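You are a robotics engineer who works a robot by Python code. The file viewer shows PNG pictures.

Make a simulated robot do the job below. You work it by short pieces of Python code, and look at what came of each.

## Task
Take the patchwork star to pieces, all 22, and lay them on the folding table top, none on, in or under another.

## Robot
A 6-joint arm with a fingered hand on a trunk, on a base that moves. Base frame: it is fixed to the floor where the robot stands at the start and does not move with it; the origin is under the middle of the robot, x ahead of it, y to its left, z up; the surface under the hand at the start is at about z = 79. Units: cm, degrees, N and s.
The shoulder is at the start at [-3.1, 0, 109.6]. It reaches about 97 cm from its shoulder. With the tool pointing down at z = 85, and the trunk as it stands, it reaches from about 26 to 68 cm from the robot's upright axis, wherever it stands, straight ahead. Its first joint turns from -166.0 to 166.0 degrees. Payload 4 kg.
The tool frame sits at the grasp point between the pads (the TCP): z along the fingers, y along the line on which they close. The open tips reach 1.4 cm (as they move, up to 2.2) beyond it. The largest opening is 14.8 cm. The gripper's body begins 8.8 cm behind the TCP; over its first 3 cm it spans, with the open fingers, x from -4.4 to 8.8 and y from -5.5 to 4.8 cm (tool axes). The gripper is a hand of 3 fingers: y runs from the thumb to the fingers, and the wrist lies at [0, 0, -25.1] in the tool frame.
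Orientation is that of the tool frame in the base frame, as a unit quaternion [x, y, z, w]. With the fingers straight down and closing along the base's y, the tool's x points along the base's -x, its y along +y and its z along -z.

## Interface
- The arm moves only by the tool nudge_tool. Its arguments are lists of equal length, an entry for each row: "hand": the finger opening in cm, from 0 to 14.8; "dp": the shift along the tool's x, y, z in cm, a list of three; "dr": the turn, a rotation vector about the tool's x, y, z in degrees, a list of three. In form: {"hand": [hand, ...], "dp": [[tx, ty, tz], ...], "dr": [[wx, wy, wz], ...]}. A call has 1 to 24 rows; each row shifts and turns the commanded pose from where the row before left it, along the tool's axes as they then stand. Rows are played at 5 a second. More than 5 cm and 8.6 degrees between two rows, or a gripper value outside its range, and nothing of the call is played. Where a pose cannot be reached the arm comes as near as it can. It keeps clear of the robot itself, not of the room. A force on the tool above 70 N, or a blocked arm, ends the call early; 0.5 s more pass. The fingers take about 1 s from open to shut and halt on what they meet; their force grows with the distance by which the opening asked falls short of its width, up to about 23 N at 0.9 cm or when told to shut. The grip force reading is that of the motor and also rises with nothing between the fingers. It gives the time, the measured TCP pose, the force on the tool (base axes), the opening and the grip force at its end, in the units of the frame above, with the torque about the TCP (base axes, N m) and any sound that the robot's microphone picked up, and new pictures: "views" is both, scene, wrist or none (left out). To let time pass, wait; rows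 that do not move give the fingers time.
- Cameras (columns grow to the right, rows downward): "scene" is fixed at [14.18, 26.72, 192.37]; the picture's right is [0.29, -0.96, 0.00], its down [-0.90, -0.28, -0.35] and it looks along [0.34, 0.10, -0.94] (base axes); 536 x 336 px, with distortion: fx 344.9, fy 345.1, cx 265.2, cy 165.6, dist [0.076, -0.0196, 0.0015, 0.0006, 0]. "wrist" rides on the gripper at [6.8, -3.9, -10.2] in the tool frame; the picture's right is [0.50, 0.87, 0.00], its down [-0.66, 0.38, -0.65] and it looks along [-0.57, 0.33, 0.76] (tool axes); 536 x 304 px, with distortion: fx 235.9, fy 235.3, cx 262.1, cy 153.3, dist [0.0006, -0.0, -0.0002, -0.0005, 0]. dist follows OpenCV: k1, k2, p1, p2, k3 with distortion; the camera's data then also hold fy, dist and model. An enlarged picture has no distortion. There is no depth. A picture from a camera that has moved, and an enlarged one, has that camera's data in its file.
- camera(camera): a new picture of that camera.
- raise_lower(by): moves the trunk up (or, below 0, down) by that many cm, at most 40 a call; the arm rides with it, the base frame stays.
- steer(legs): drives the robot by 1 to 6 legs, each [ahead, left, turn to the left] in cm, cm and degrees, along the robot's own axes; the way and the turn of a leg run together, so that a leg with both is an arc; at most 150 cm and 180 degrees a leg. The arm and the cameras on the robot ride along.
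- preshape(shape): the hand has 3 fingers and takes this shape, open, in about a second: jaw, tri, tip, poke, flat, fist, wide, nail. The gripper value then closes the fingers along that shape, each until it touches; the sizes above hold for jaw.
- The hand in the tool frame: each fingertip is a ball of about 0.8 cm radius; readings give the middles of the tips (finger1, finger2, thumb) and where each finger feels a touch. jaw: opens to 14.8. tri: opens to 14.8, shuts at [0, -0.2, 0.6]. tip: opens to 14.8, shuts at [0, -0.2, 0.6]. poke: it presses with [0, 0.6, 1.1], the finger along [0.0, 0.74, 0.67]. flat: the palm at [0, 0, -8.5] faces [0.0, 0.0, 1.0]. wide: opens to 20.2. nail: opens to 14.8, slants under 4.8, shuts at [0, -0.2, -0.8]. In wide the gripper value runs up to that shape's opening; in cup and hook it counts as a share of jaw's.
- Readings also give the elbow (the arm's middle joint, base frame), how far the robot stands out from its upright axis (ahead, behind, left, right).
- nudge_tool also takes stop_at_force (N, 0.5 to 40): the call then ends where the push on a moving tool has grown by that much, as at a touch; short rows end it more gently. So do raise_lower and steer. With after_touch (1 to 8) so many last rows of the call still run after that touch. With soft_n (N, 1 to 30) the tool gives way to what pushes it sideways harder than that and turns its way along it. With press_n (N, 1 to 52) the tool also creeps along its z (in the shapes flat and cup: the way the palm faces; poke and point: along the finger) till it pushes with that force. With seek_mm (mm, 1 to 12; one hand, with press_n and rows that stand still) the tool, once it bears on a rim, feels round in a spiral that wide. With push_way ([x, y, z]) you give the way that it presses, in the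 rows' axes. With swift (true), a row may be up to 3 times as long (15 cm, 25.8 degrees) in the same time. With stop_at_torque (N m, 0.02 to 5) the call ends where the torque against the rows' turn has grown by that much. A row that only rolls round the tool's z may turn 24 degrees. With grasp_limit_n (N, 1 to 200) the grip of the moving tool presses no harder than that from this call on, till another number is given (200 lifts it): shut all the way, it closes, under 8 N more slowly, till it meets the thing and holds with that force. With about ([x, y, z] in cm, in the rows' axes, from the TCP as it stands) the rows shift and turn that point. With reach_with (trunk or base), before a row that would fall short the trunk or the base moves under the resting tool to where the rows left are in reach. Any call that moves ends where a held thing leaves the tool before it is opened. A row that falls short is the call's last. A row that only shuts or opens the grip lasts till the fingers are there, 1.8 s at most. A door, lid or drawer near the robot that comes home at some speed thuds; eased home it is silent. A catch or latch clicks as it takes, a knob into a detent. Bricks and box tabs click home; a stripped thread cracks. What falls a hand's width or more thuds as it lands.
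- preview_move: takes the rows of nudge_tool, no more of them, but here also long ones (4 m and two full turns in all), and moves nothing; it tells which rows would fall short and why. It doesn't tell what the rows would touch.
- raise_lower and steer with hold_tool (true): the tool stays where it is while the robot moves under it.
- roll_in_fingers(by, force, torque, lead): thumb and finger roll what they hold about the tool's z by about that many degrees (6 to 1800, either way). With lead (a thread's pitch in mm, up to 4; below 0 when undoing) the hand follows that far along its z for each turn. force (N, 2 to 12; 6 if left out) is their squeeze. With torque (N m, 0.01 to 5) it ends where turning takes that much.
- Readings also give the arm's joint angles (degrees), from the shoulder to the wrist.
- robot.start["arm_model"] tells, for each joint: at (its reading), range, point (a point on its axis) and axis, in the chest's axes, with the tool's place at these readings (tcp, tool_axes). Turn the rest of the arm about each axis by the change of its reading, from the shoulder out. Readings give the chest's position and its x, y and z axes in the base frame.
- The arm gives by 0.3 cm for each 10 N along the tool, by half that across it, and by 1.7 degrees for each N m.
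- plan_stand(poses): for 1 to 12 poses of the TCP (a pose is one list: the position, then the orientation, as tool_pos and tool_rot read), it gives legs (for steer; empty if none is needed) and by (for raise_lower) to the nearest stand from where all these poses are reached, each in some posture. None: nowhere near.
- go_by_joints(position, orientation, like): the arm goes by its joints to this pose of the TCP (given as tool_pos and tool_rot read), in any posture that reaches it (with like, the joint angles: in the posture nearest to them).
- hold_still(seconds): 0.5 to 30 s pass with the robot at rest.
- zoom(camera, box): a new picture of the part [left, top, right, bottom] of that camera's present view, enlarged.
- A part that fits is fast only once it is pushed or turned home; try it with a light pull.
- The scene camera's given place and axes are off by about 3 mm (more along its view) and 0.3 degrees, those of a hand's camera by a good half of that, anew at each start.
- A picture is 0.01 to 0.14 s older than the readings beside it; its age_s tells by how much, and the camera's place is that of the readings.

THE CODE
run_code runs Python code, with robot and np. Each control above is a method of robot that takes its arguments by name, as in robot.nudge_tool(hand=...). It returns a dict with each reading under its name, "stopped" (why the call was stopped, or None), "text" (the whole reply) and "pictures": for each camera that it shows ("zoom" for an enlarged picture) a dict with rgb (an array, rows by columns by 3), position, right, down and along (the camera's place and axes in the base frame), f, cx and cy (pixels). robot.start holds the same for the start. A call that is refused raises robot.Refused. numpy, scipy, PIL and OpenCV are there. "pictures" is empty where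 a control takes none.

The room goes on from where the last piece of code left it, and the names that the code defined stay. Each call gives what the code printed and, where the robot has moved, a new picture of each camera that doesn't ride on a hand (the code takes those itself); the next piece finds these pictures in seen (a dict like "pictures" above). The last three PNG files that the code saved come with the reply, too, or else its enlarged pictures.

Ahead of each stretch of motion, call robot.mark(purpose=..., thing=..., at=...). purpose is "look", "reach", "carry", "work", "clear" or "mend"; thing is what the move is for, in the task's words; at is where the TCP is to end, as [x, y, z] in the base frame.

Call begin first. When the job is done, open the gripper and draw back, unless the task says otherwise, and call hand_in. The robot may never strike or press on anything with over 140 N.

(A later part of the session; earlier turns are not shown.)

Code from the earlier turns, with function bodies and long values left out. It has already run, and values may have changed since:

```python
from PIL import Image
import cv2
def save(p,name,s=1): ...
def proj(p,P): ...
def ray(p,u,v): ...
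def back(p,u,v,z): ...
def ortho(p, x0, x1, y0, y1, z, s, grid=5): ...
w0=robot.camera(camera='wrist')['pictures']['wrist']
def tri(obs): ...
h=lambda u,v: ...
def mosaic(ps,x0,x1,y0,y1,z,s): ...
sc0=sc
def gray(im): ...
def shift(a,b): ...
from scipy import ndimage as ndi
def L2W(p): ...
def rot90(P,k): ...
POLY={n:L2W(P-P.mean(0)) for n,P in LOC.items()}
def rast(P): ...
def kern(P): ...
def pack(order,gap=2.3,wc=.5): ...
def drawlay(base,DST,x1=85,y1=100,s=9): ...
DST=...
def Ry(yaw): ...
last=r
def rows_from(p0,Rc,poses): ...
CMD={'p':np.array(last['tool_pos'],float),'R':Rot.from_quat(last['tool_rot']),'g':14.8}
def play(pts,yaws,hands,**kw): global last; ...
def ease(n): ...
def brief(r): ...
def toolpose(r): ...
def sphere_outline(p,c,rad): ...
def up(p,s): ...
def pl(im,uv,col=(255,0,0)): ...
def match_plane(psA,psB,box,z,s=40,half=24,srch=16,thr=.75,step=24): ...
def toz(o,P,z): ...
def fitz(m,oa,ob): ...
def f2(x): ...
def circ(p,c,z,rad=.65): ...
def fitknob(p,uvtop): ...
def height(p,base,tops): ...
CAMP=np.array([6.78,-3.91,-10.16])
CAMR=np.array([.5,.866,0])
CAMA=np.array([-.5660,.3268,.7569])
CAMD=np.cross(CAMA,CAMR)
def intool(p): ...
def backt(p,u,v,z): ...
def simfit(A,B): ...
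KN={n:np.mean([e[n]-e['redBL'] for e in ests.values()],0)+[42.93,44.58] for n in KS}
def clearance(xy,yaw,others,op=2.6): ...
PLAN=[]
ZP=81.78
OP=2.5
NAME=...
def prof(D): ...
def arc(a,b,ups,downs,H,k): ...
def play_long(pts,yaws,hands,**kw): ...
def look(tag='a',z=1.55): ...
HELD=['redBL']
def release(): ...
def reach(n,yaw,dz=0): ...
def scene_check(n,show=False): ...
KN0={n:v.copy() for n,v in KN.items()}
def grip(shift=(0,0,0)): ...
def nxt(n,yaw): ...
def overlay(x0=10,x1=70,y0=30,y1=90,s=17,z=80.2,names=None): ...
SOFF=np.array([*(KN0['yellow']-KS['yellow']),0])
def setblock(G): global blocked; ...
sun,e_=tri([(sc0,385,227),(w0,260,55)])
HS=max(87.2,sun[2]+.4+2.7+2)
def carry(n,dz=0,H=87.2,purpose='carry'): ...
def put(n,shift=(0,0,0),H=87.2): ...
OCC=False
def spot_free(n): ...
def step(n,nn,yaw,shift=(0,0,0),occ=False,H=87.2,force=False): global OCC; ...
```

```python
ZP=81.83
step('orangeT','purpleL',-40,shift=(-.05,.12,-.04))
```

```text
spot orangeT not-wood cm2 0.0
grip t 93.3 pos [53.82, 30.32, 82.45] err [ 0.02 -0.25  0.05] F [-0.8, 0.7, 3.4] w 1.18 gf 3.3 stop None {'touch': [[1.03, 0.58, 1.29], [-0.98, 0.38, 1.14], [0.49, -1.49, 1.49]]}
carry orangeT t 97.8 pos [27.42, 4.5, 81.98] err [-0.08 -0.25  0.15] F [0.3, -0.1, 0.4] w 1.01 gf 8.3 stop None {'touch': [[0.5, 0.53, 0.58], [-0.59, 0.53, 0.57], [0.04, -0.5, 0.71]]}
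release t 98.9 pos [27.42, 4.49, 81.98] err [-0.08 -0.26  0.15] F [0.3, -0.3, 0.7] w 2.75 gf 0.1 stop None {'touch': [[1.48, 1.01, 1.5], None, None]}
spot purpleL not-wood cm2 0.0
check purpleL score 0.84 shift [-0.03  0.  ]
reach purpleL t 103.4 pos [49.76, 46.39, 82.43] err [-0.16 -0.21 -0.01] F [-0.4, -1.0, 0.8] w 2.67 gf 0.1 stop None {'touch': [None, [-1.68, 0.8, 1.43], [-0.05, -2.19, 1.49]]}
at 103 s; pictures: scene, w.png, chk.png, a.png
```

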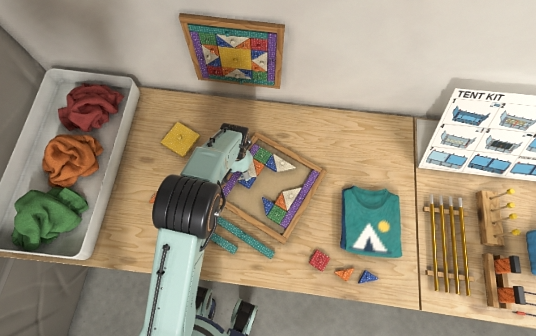

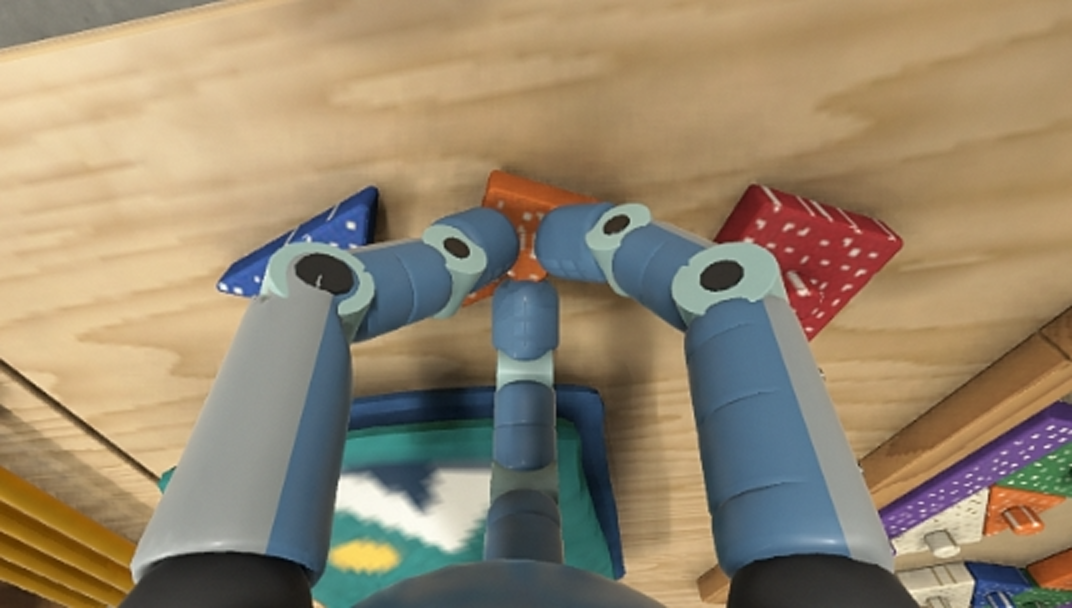

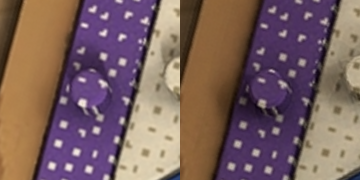

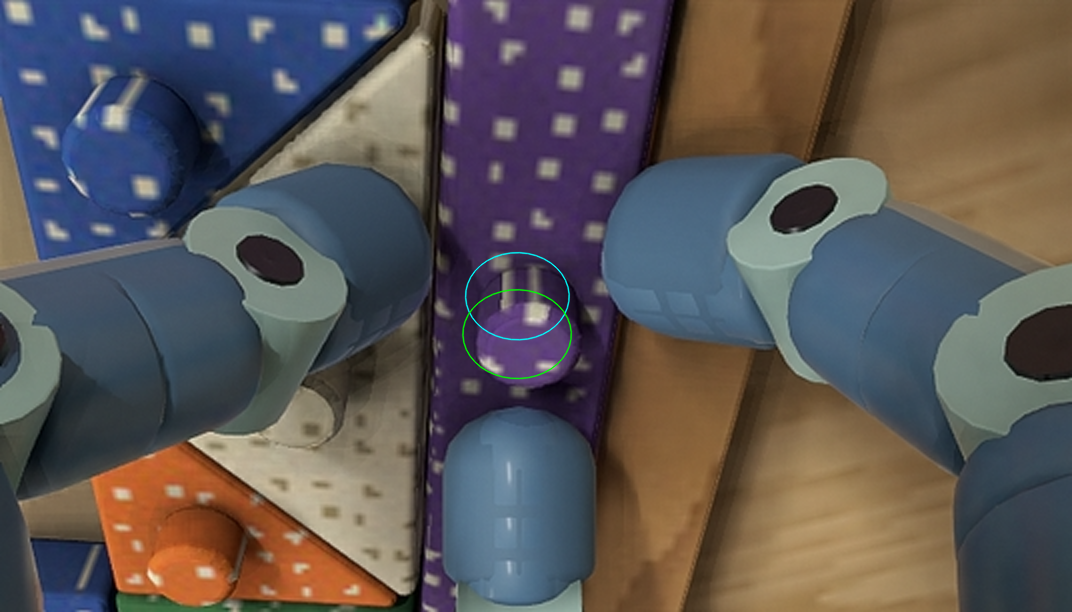

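```python
step('purpleL','whiteL',-30,shift=(.14,.08,-.02),force=True,occ=True)
```

```text
spot purpleL not-wood cm2 107.3
grip t 104.4 pos [49.85, 46.32, 82.54] err [-0.21 -0.36  0.12] F [1.0, 0.1, 1.6] w 1.1 gf 7.1 stop None {'touch': [None, [-0.82, 0.4, 1.24], [-0.02, -0.77, 0.88]]}
carry purpleL t 107.4 pos [55.43, 53.49, 81.8] err [-0.01 -0.25 -0.03] F [0.6, -0.1, 1.0] w 1.15 gf 8.1 stop None {'touch': [[0.66, 0.42, 0.55], [-0.51, 0.22, 0.62], [0.04, -0.62, 0.68]]}
release t 108.4 pos [55.43, 53.48, 81.8] err [-0.01 -0.26 -0.03] F [0.3, 0.7, 0.9] w 2.65 gf 0.2 stop None {}
spot whiteL not-wood cm2 0.0
check whiteL score 0.98 shift [0.03 0.03]
reach whiteL t 111.2 pos [50.37, 43.17, 82.58] err [-0.01 -0.27  0.14] F [-0.3, 0.1, 0.9] w 2.6 gf 0.0 stop None {'touch': [None, [-1.63, 1.0, 1.5], None]}
at 111 s; pictures: scene, w.png, chk.png, a.png
```

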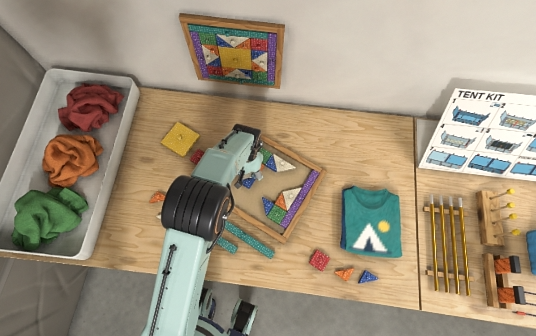

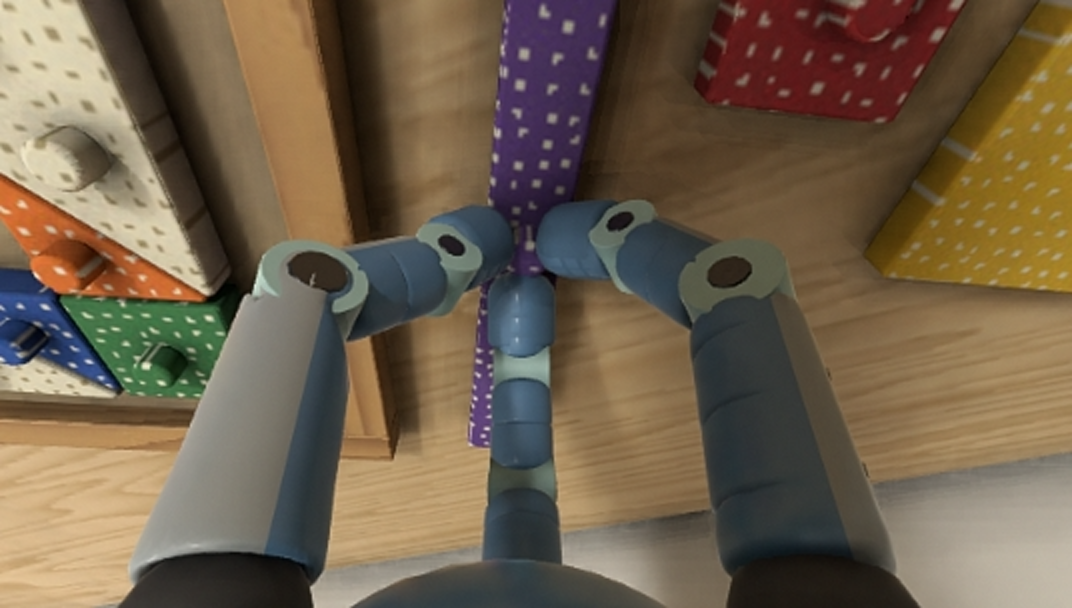

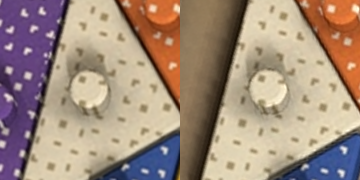

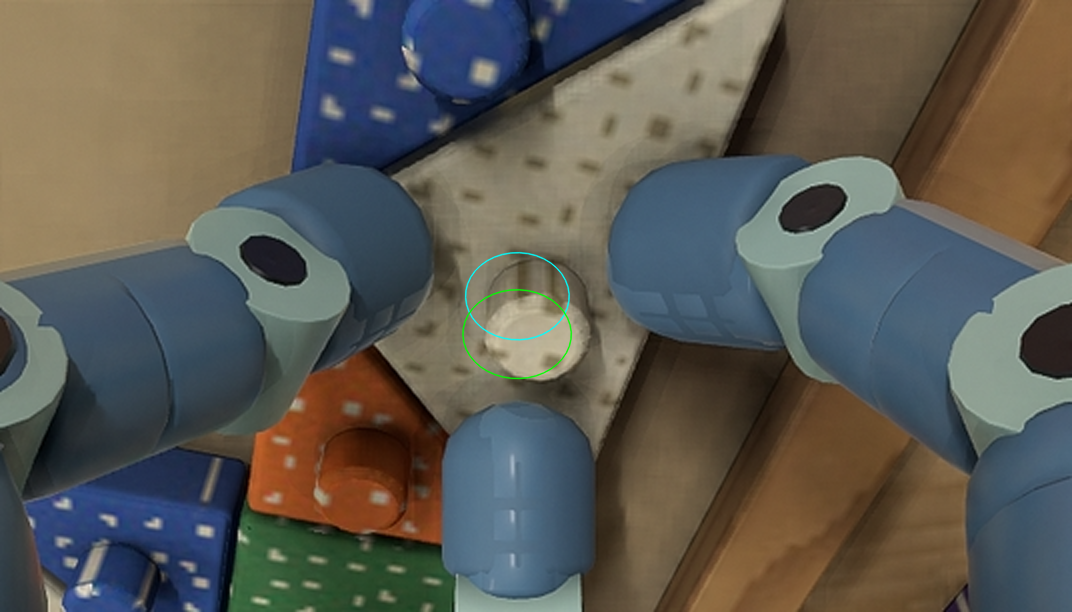

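```python
for n in KN0: KN0[n]=KN0[n]+[.03,.13]
step('whiteL','blueL',-30,shift=(.04,.21,-.03))
```

```text
spot whiteL not-wood cm2 0.0
grip t 112.1 pos [50.4, 43.42, 82.56] err [-0.02 -0.23  0.15] F [0.6, 0.1, 3.1] w 1.1 gf 0.2 stop None {'touch': [[0.59, 0.35, 0.67], [-0.88, 0.57, 1.36], [-0.17, -1.01, 0.95]]}
carry whiteL t 116.4 pos [46.46, 79.24, 82.0] err [-0.04 -0.51  0.17] F [-0.5, -0.2, 0.3] w 0.99 gf 8.2 stop None {'touch': [[0.63, 0.31, 0.56], [-0.53, 0.33, 0.63], [0.02, -0.61, 0.62]]}
release t 117.4 pos [46.46, 79.25, 82.01] err [-0.04 -0.5   0.18] F [-0.2, 0.1, -1.0] w 2.52 gf 0.1 stop None {}
spot blueL not-wood cm2 0.0
check blueL score 0.76 shift [0. 0.]
reach blueL t 121.3 pos [46.75, 42.66, 82.44] err [-0.04 -0.17  0.  ] F [-0.1, 0.0, 2.5] w 2.47 gf 0.0 stop None {'touch': [[1.6, 1.01, 1.51], None, None]}
at 121 s; pictures: scene, w.png, chk.png, a.png
```

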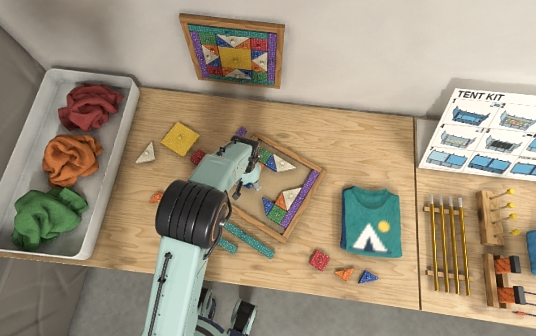

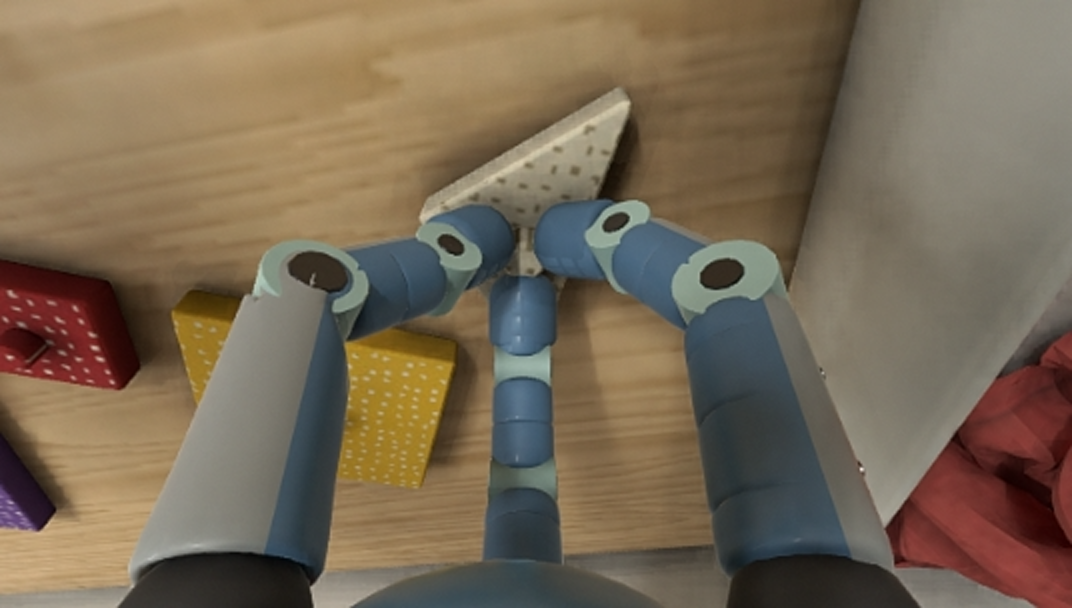

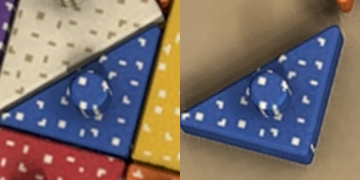

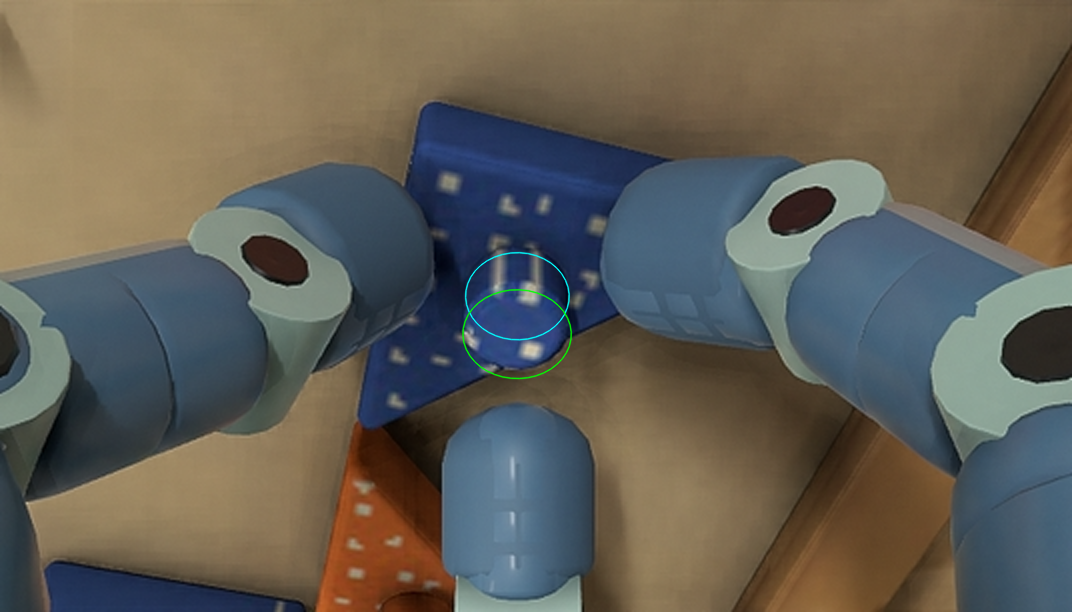

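```python
if put('blueL',(-.06,-.02,0)):
    KN['tealT']=np.array([26.82,50.08])
    a=CMD['p'].copy()
    robot.mark(purpose='mend',thing='teal strip patch',at=[26.8,50.1,82.5])
    pts,fr=arc(a,[*KN['tealT'],82.5],[.6,1.7],[1.9,1.0,.35,0],86.2,1.3)
    r=play_long(pts,[-30]*len(pts),[OP]*len(pts),views='wrist'); HELD[0]='tealT'; brief(r)
    save(r['pictures']['wrist'],'b.png',2)
    q,im=look(); Image.fromarray(im).save('a.png')
```

```text
grip t 123.0 pos [46.76, 42.62, 82.63] err [ 0.03 -0.19  0.19] F [0.2, 0.1, 1.2] w 0.97 gf 7.5 stop None {'touch': [[0.62, 0.28, 0.6], [-0.57, 0.39, 0.61], [-0.07, -0.54, 0.55]]}
carry blueL t 126.5 pos [34.91, 57.85, 81.98] err [-0.09 -0.15  0.15] F [0.2, -0.1, -0.5] w 0.98 gf 8.6 stop None {'touch': [[0.62, 0.37, 0.59], [-0.53, 0.32, 0.6], [0.04, -0.62, 0.63]]}
release t 127.5 pos [34.89, 57.83, 81.99] err [-0.11 -0.17  0.16] F [-0.6, 0.2, 0.4] w 2.62 gf 0.0 stop None {}
t 130.3 pos [26.74, 49.88, 82.45] err [-0.08 -0.2  -0.05] F [-0.6, 1.3, 5.0] w 2.62 gf 0.1 stop None {'touch': [[1.33, 1.34, 1.38], None, None]}
at 130 s; pictures: scene, w.png, b.png, a.png
```

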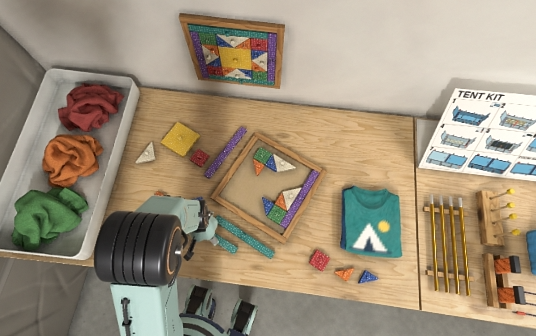

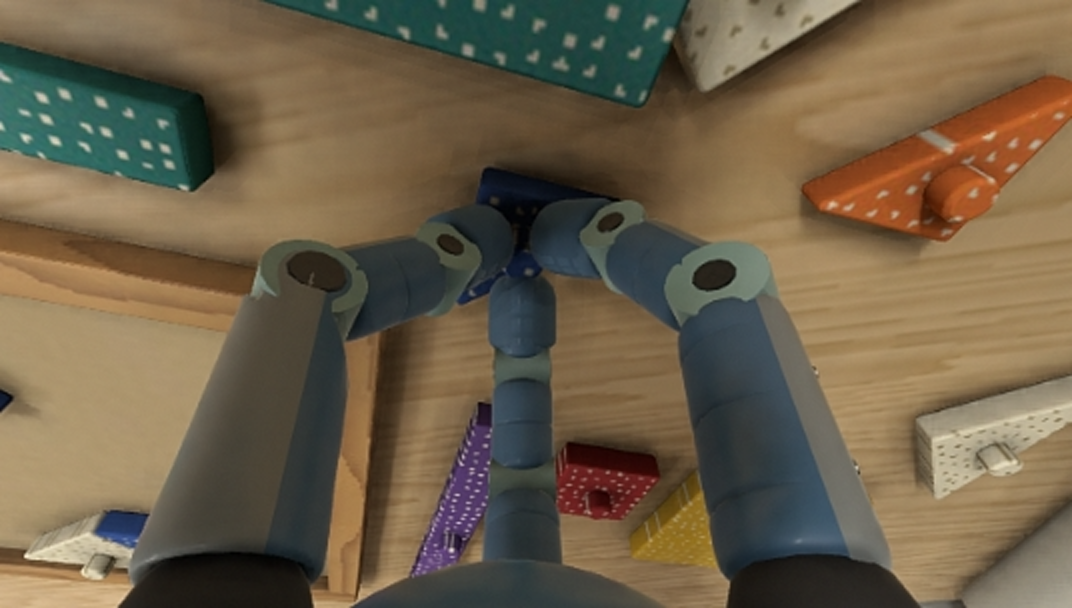

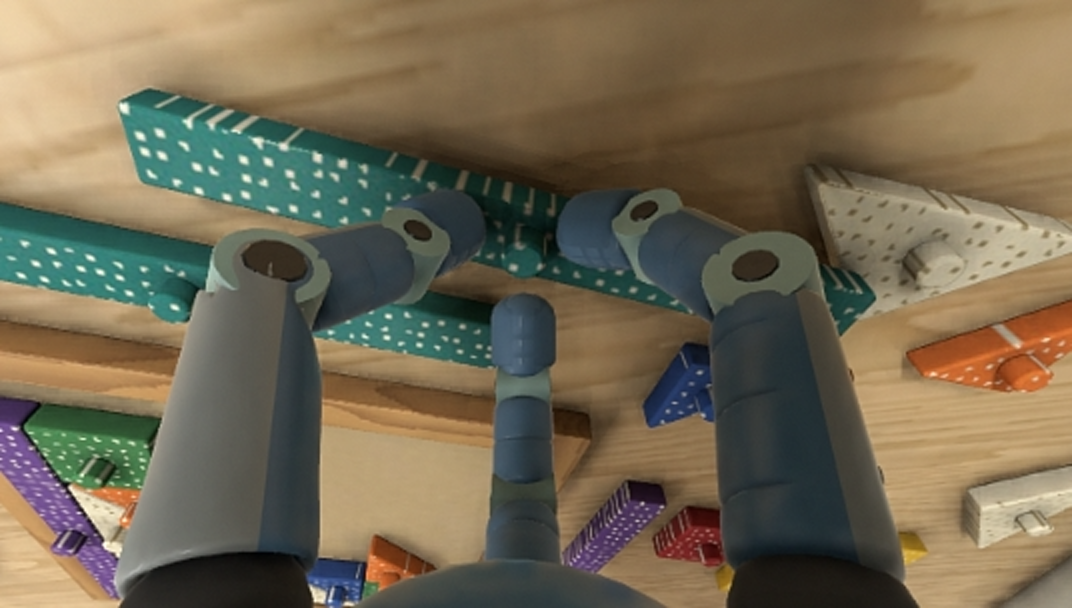

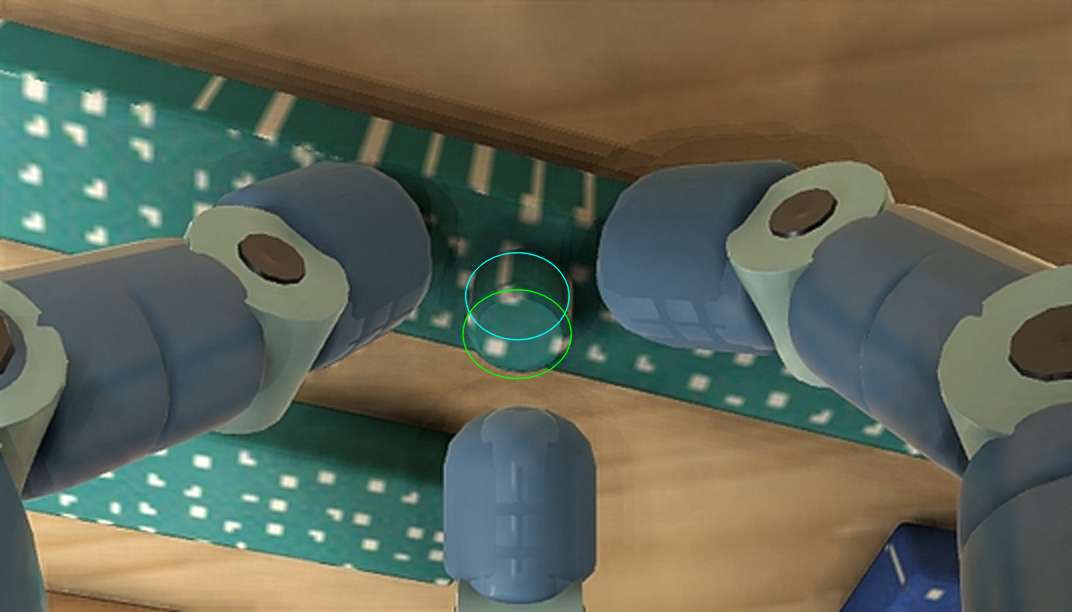

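```python
ZP=81.8
if grip():
    robot.mark(purpose='mend',thing='teal strip patch',at=[25.6,45.7,81.8])
    DST['tealT']=DST['tealT']+[0,.1]
    pts,fr=arc(CMD['p'],[*DST['tealT'],ZP+.03],[.35,1.0],[1.4,.75,.3,0],84,.5)
    r=play_long(pts,[-30]*len(pts),[0]*len(pts),views='wrist'); brief(r); save(r['pictures']['wrist'],'w.png',2)
```

```text
grip t 131.7 pos [26.82, 49.79, 82.52] err [ 0.   -0.29  0.02] F [0.8, 0.2, 1.4] w 0.34 gf 4.7 stop None {'touch': [None, [-0.62, 0.29, 1.03], [0.01, -0.59, 0.96]]}
at 132 s; pictures: scene
```

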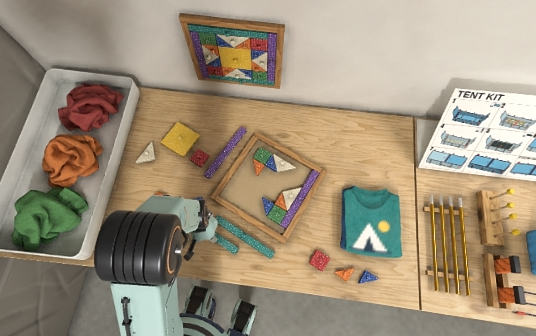

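```python
print(last['text'])
q,im=look(); Image.fromarray(im).save('a.png')
save(robot.camera(camera='wrist')['pictures']['wrist'],'w.png',2)
```

```text
t: 131.7
tool_pos: [26.82, 49.79, 82.52]
tool_rot: [0.259, 0.966, 0.003, -0.001]
ft_force: [0.8, 0.2, 1.4]
mean force: [-0.13, -0.45, 1.91]
wrist_torque: [-0.01, -0.03, -0.06]
grip_width: 0.34
grasp_force: 4.7
shape: tip
fingertips: [[0.49, 0.25, 0.5], [-1.03, 0.67, 0.62], [-0.08, -0.9, 0.57]]
touch: [-, [-0.62, 0.29, 1.03], [0.01, -0.59, 0.96]]
joint angles: [-12.7, 20.8, 0.0, 136.7, -7.1, 13.8, -40.7]
elbow: [15.4, 45.91, 140.15]
joints allow a turn about the tool's z of: [210.0, -130.0]
trunk travel left (down, up): [-24.8, 6.9]
robot x, y, heading: [-2.57, 42.61, -0.1]
stands out: [35.2, 29.4, 39.7, 26.0]
chest position: [-9.03, 42.35, 110.0]
chest axes: [[0.9878, -0.003, -0.1559], [0.0031, 1.0, 0.0], [0.1559, -0.0005, 0.9878]]
at 132 s; pictures: a.png, w.png
```

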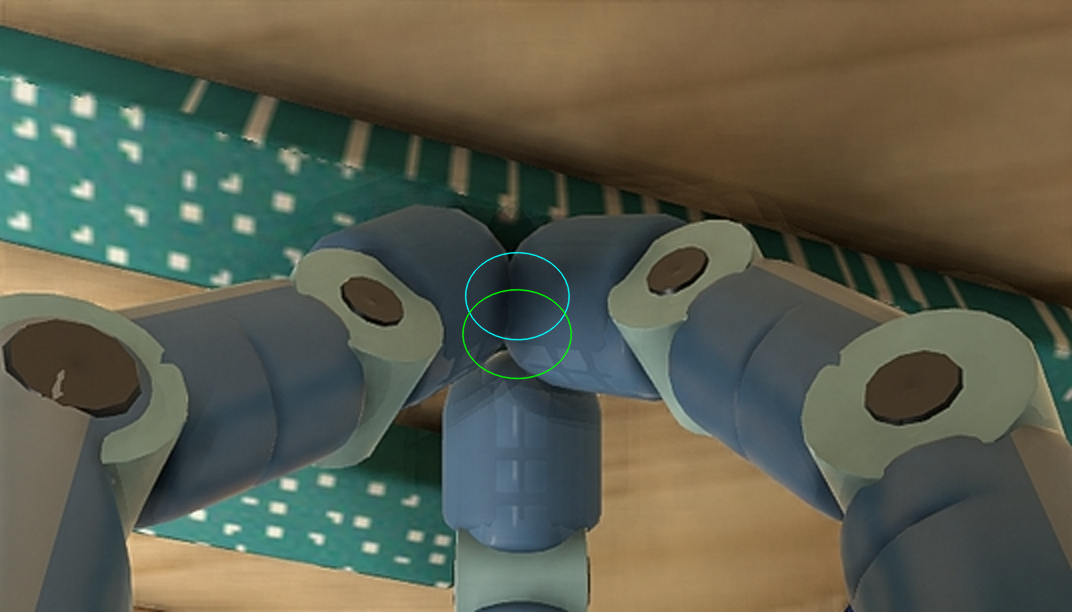

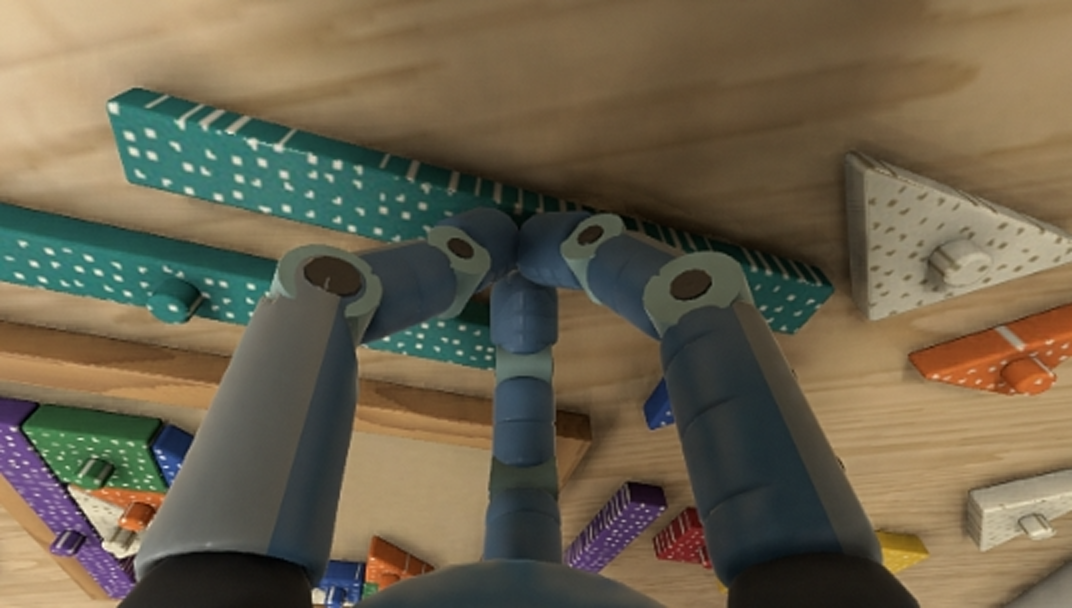

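```python
zz=robot.zoom(camera='wrist',box=[370,60,536,180])['pictures']['zoom']
qq=intool(zz)
def tool_ortho(q,zt,x0,x1,y0,y1,s):
    tp=CMD['p'];R=CMD['R']
    p=dict(q,position=tp+R.apply(CAMP),right=R.apply(CAMR),down=R.apply(CAMD),along=R.apply(CAMA))
    return ortho(p,x0,x1,y0,y1,tp[2]-zt,s,1)
Image.fromarray(tool_ortho(qq,2.35,22,36,56,72,55)).save('a.png'); save(zz,'b.png',2)
```

```text
at 132 s; pictures: a.png, b.png
```

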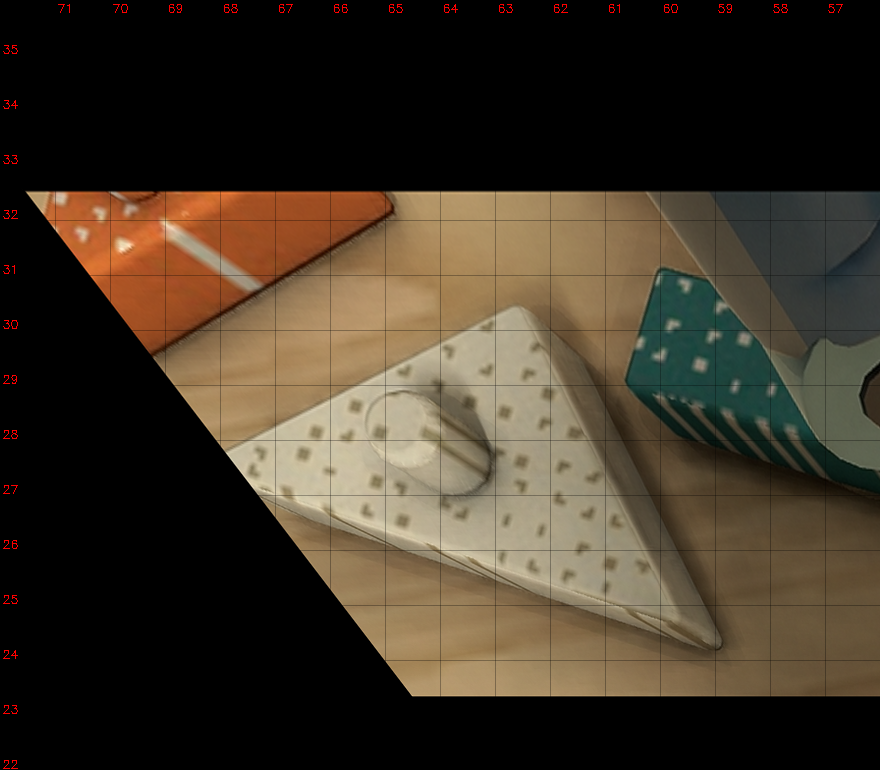

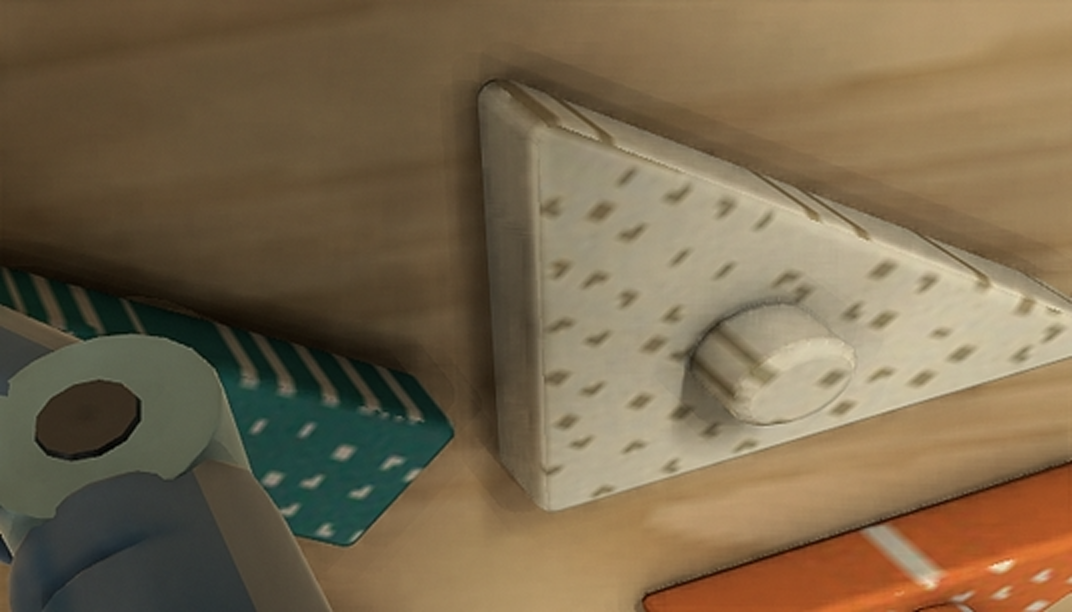

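```python
DST['tealT']=np.array([26.85,49.75]); DST['whiteB']=np.array([27.5,63.7])
release(); OCC=False
spot_free('blueT'); nxt('blueT',-45)
```

```text
release t 132.8 pos [26.8, 49.79, 82.49] err [-0.02 -0.29 -0.01] F [0.6, 0.3, 0.8] w 2.6 gf 0.0 stop None {}
spot blueT not-wood cm2 0.0
check blueT score 0.96 shift [0. 0.]
reach blueT t 136.5 pos [55.48, 36.77, 82.56] err [-0.1  -0.27  0.12] F [-0.2, -0.2, -1.1] w 2.62 gf 0.1 stop None {}
at 137 s; pictures: scene, chk.png, a.png
```

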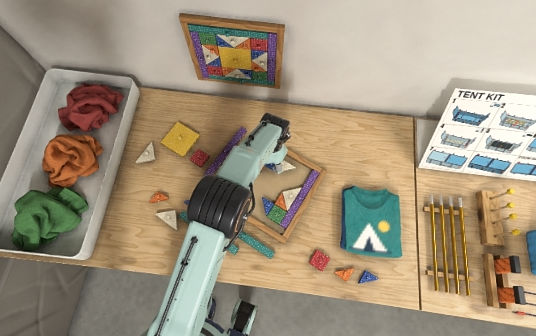

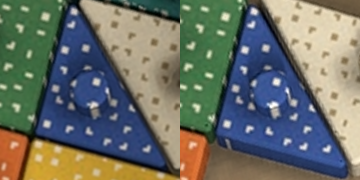

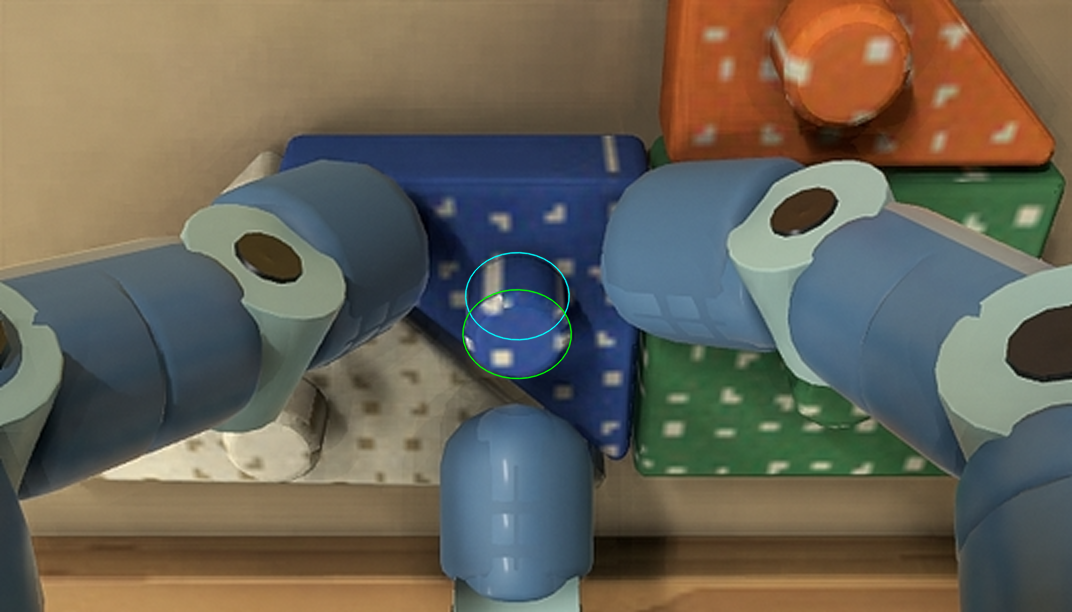

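```python
step('blueT','greenTL',-30,shift=(0,0,-.08))
```

```text
spot blueT not-wood cm2 0.0
grip t 137.6 pos [55.53, 36.81, 82.53] err [-0.05 -0.23  0.17] F [-1.0, 0.8, 3.3] w 0.99 gf 7.8 stop None {'touch': [[0.57, 0.4, 0.9], [-0.54, 0.29, 0.58], [-0.08, -1.08, 1.12]]}
carry blueT t 142.1 pos [40.17, 73.59, 81.92] err [-0.08 -0.16  0.12] F [0.2, -0.5, 1.1] w 0.83 gf 8.3 stop None {'touch': [[0.6, 0.26, 0.63], [-0.58, 0.47, 0.57], [0.04, -0.73, 0.67]]}
release t 143.4 pos [40.14, 73.57, 81.89] err [-0.11 -0.18  0.09] F [-0.1, -0.5, -0.1] w 2.64 gf 4.0 stop None {}
spot greenTL not-wood cm2 21.7
check greenTL score 0.99 shift [0. 0.]
reach greenTL t 147.4 pos [57.29, 40.61, 82.4] err [-0.11 -0.22 -0.04] F [0.5, 0.2, 1.4] w 2.61 gf 0.0 stop None {'touch': [[1.69, 0.77, 1.46], [-1.57, 1.02, 1.5], [0.05, -2.19, 1.48]]}
at 147 s; pictures: scene, w.png, chk.png, a.png
```

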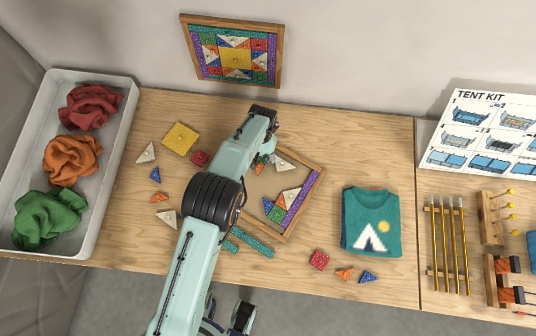

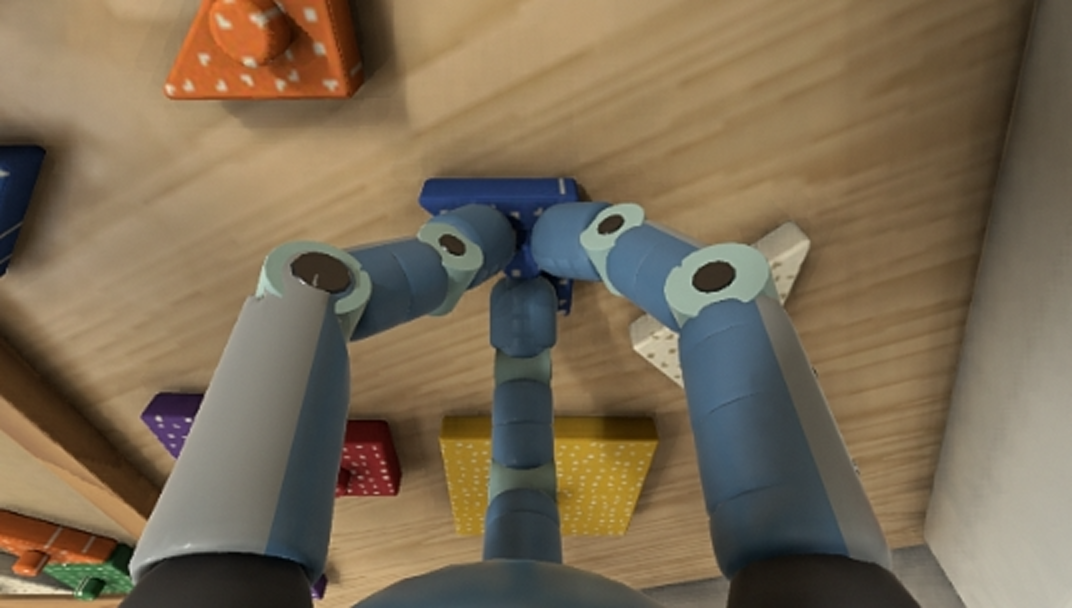

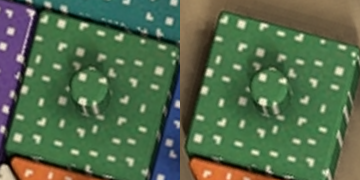

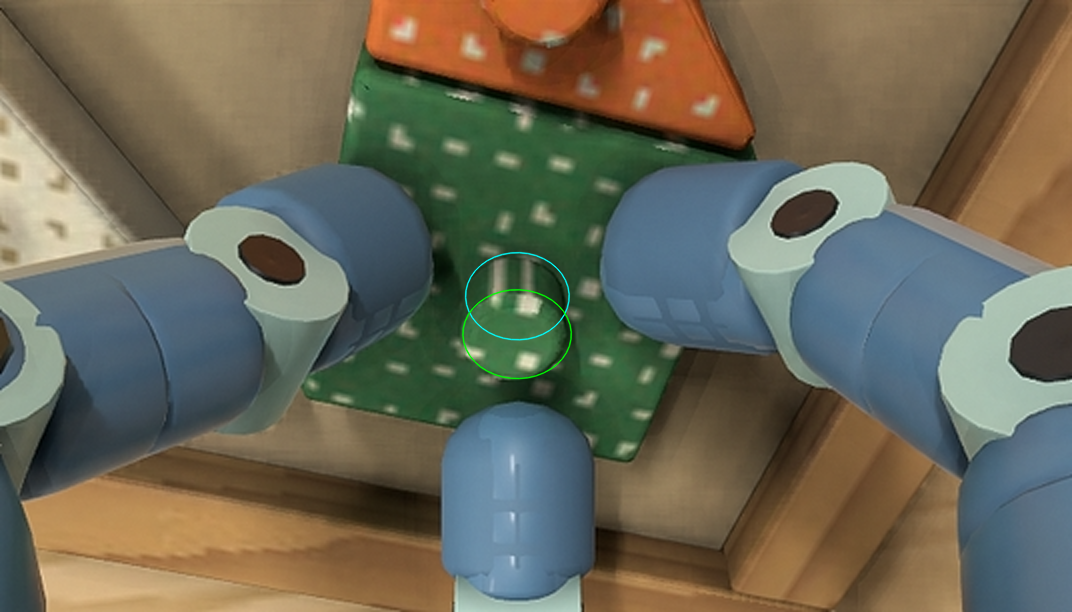

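```python
step('greenTL','orangeL',-30)
```

```text
spot greenTL not-wood cm2 0.0
grip t 148.1 pos [57.26, 40.63, 82.42] err [-0.14 -0.2  -0.02] F [-0.1, -1.6, 1.3] w 1.39 gf 0.1 stop None {'touch': [[1.21, 0.48, 1.52], [-1.01, 0.58, 1.28], [-0.02, -1.25, 1.14]]}
carry greenTL t 152.8 pos [33.5, 76.25, 81.74] err [-0.25 -0.25 -0.06] F [0.2, -0.2, -0.3] w 1.0 gf 8.5 stop None {'touch': [[0.49, 0.31, 0.69], [-0.58, 0.37, 0.57], [-0.02, -0.7, 0.62]]}
release t 154.1 pos [33.48, 76.23, 81.77] err [-0.27 -0.27 -0.03] F [-0.6, -1.1, 1.0] w 2.6 gf 0.0 stop None {'touch': [None, None, [0.02, -2.3, 1.44]]}
spot orangeL not-wood cm2 0.0
check orangeL score 0.93 shift [0.   0.07]
reach orangeL t 158.3 pos [53.13, 40.89, 82.56] err [-0.08 -0.23  0.12] F [0.6, 0.2, -0.7] w 2.36 gf 0.1 stop None {}
at 158 s; pictures: scene, w.png, chk.png, a.png
```

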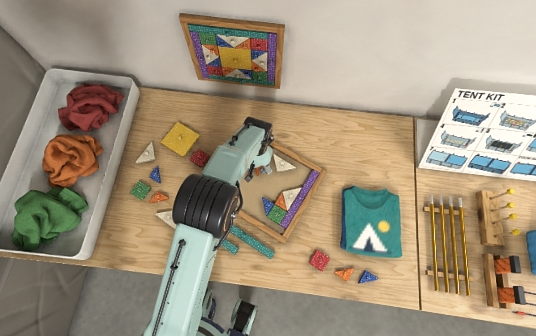

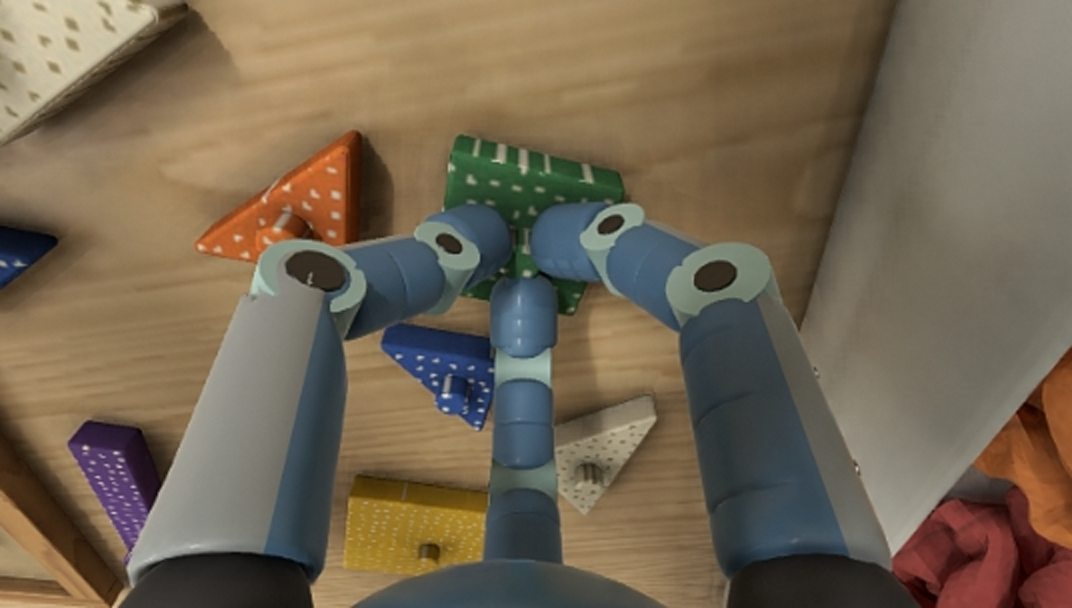

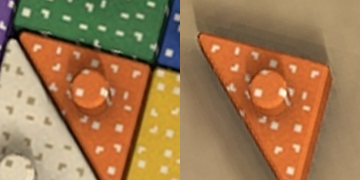

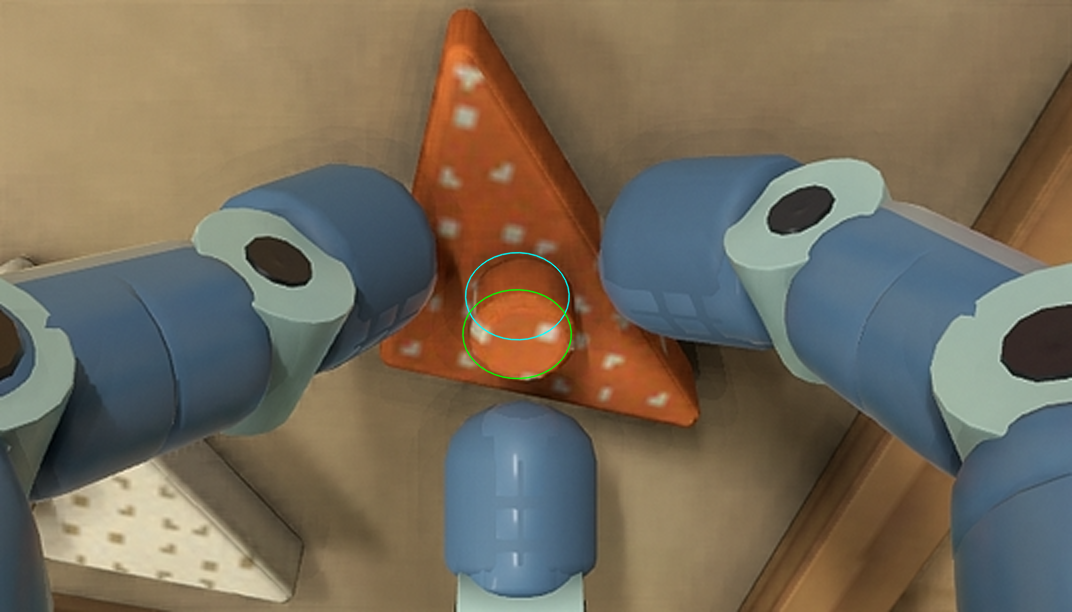

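```python
def grip(shift=(0,0,0)):
    p=CMD['p']+np.array(shift,float)
    r=play([p]*2,[CMD['yaw']]*2,[0]*2,grasp_limit_n=8)
    print('grip',end=' '); brief(r)
    return .55<r['grip_width']<1.45 and r['stopped'] is None
step('orangeL','whiteT',-30,shift=(0,.03,-.02),force=True)
```

```text
spot orangeL not-wood cm2 1.3
grip t 159.6 pos [53.12, 40.9, 82.57] err [-0.09 -0.25  0.15] F [-0.8, 0.6, 0.1] w 1.16 gf 5.6 stop None {'touch': [[0.55, 0.33, 0.6], [-0.49, 0.39, 0.55], [0.01, -0.79, 0.57]]}
carry orangeL t 163.1 pos [58.25, 58.58, 81.89] err [-0.25 -0.17  0.09] F [0.9, 0.8, 2.6] w 1.07 gf 5.8 stop None {'touch': [[0.71, 0.21, 0.55], [-0.5, 0.5, 0.9], [0.13, -0.74, 0.73]]}
release t 164.1 pos [58.53, 58.52, 81.85] err [ 0.03 -0.23  0.05] F [-0.2, 0.6, -0.2] w 2.7 gf 0.0 stop None {}
spot whiteT not-wood cm2 43.6
check whiteT score 0.77 shift [0.13 0.03]
reach whiteT t 167.6 pos [56.36, 33.31, 82.49] err [-0.1  -0.11  0.05] F [-0.3, 1.2, 2.8] w 2.56 gf 0.1 stop None {'touch': [[1.56, 1.02, 1.55], None, None]}
at 168 s; pictures: scene, w.png, chk.png, a.png
```

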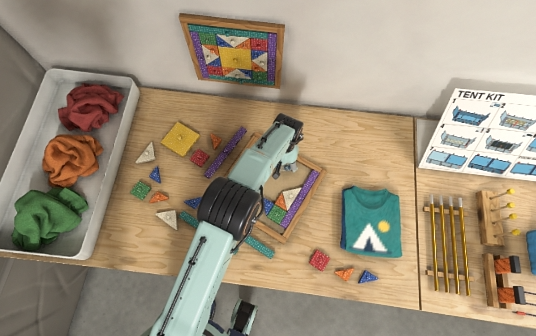

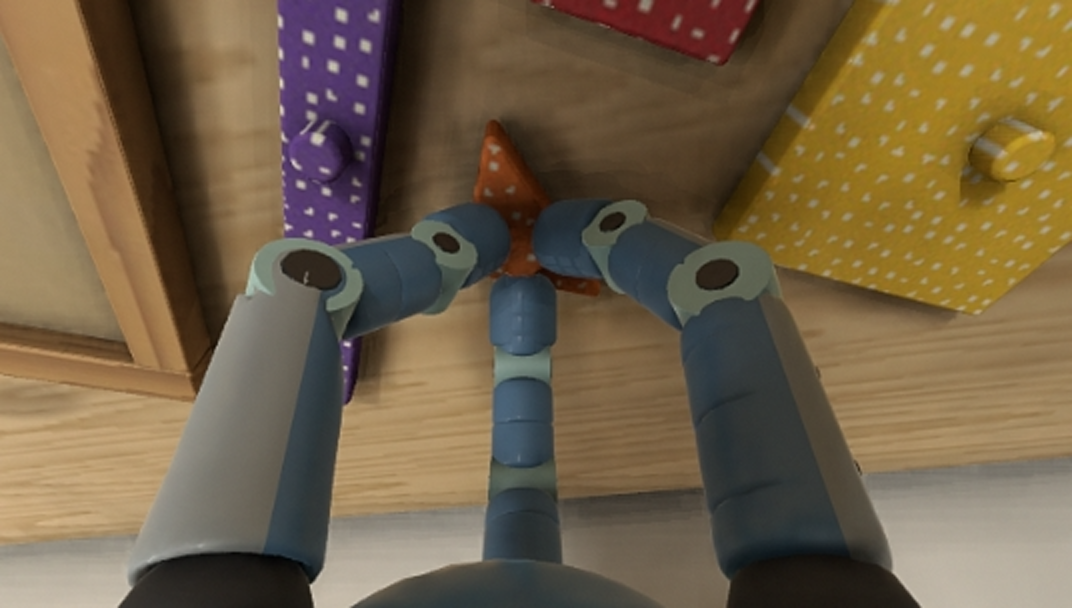

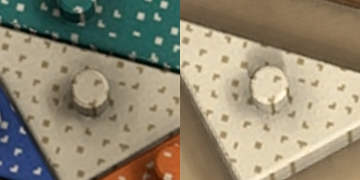

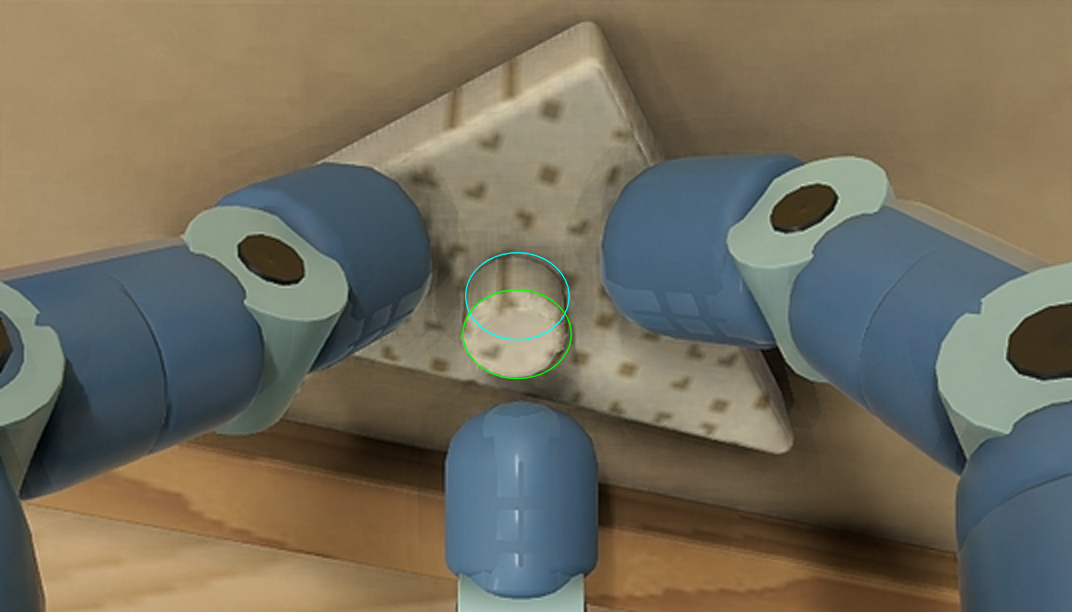

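```python
spot_free('whiteT')
Image.fromarray(overlay(10,70,40,90,18)).save('o.png')
```

```text
spot whiteT not-wood cm2 2.0
at 168 s; pictures: o.png
```

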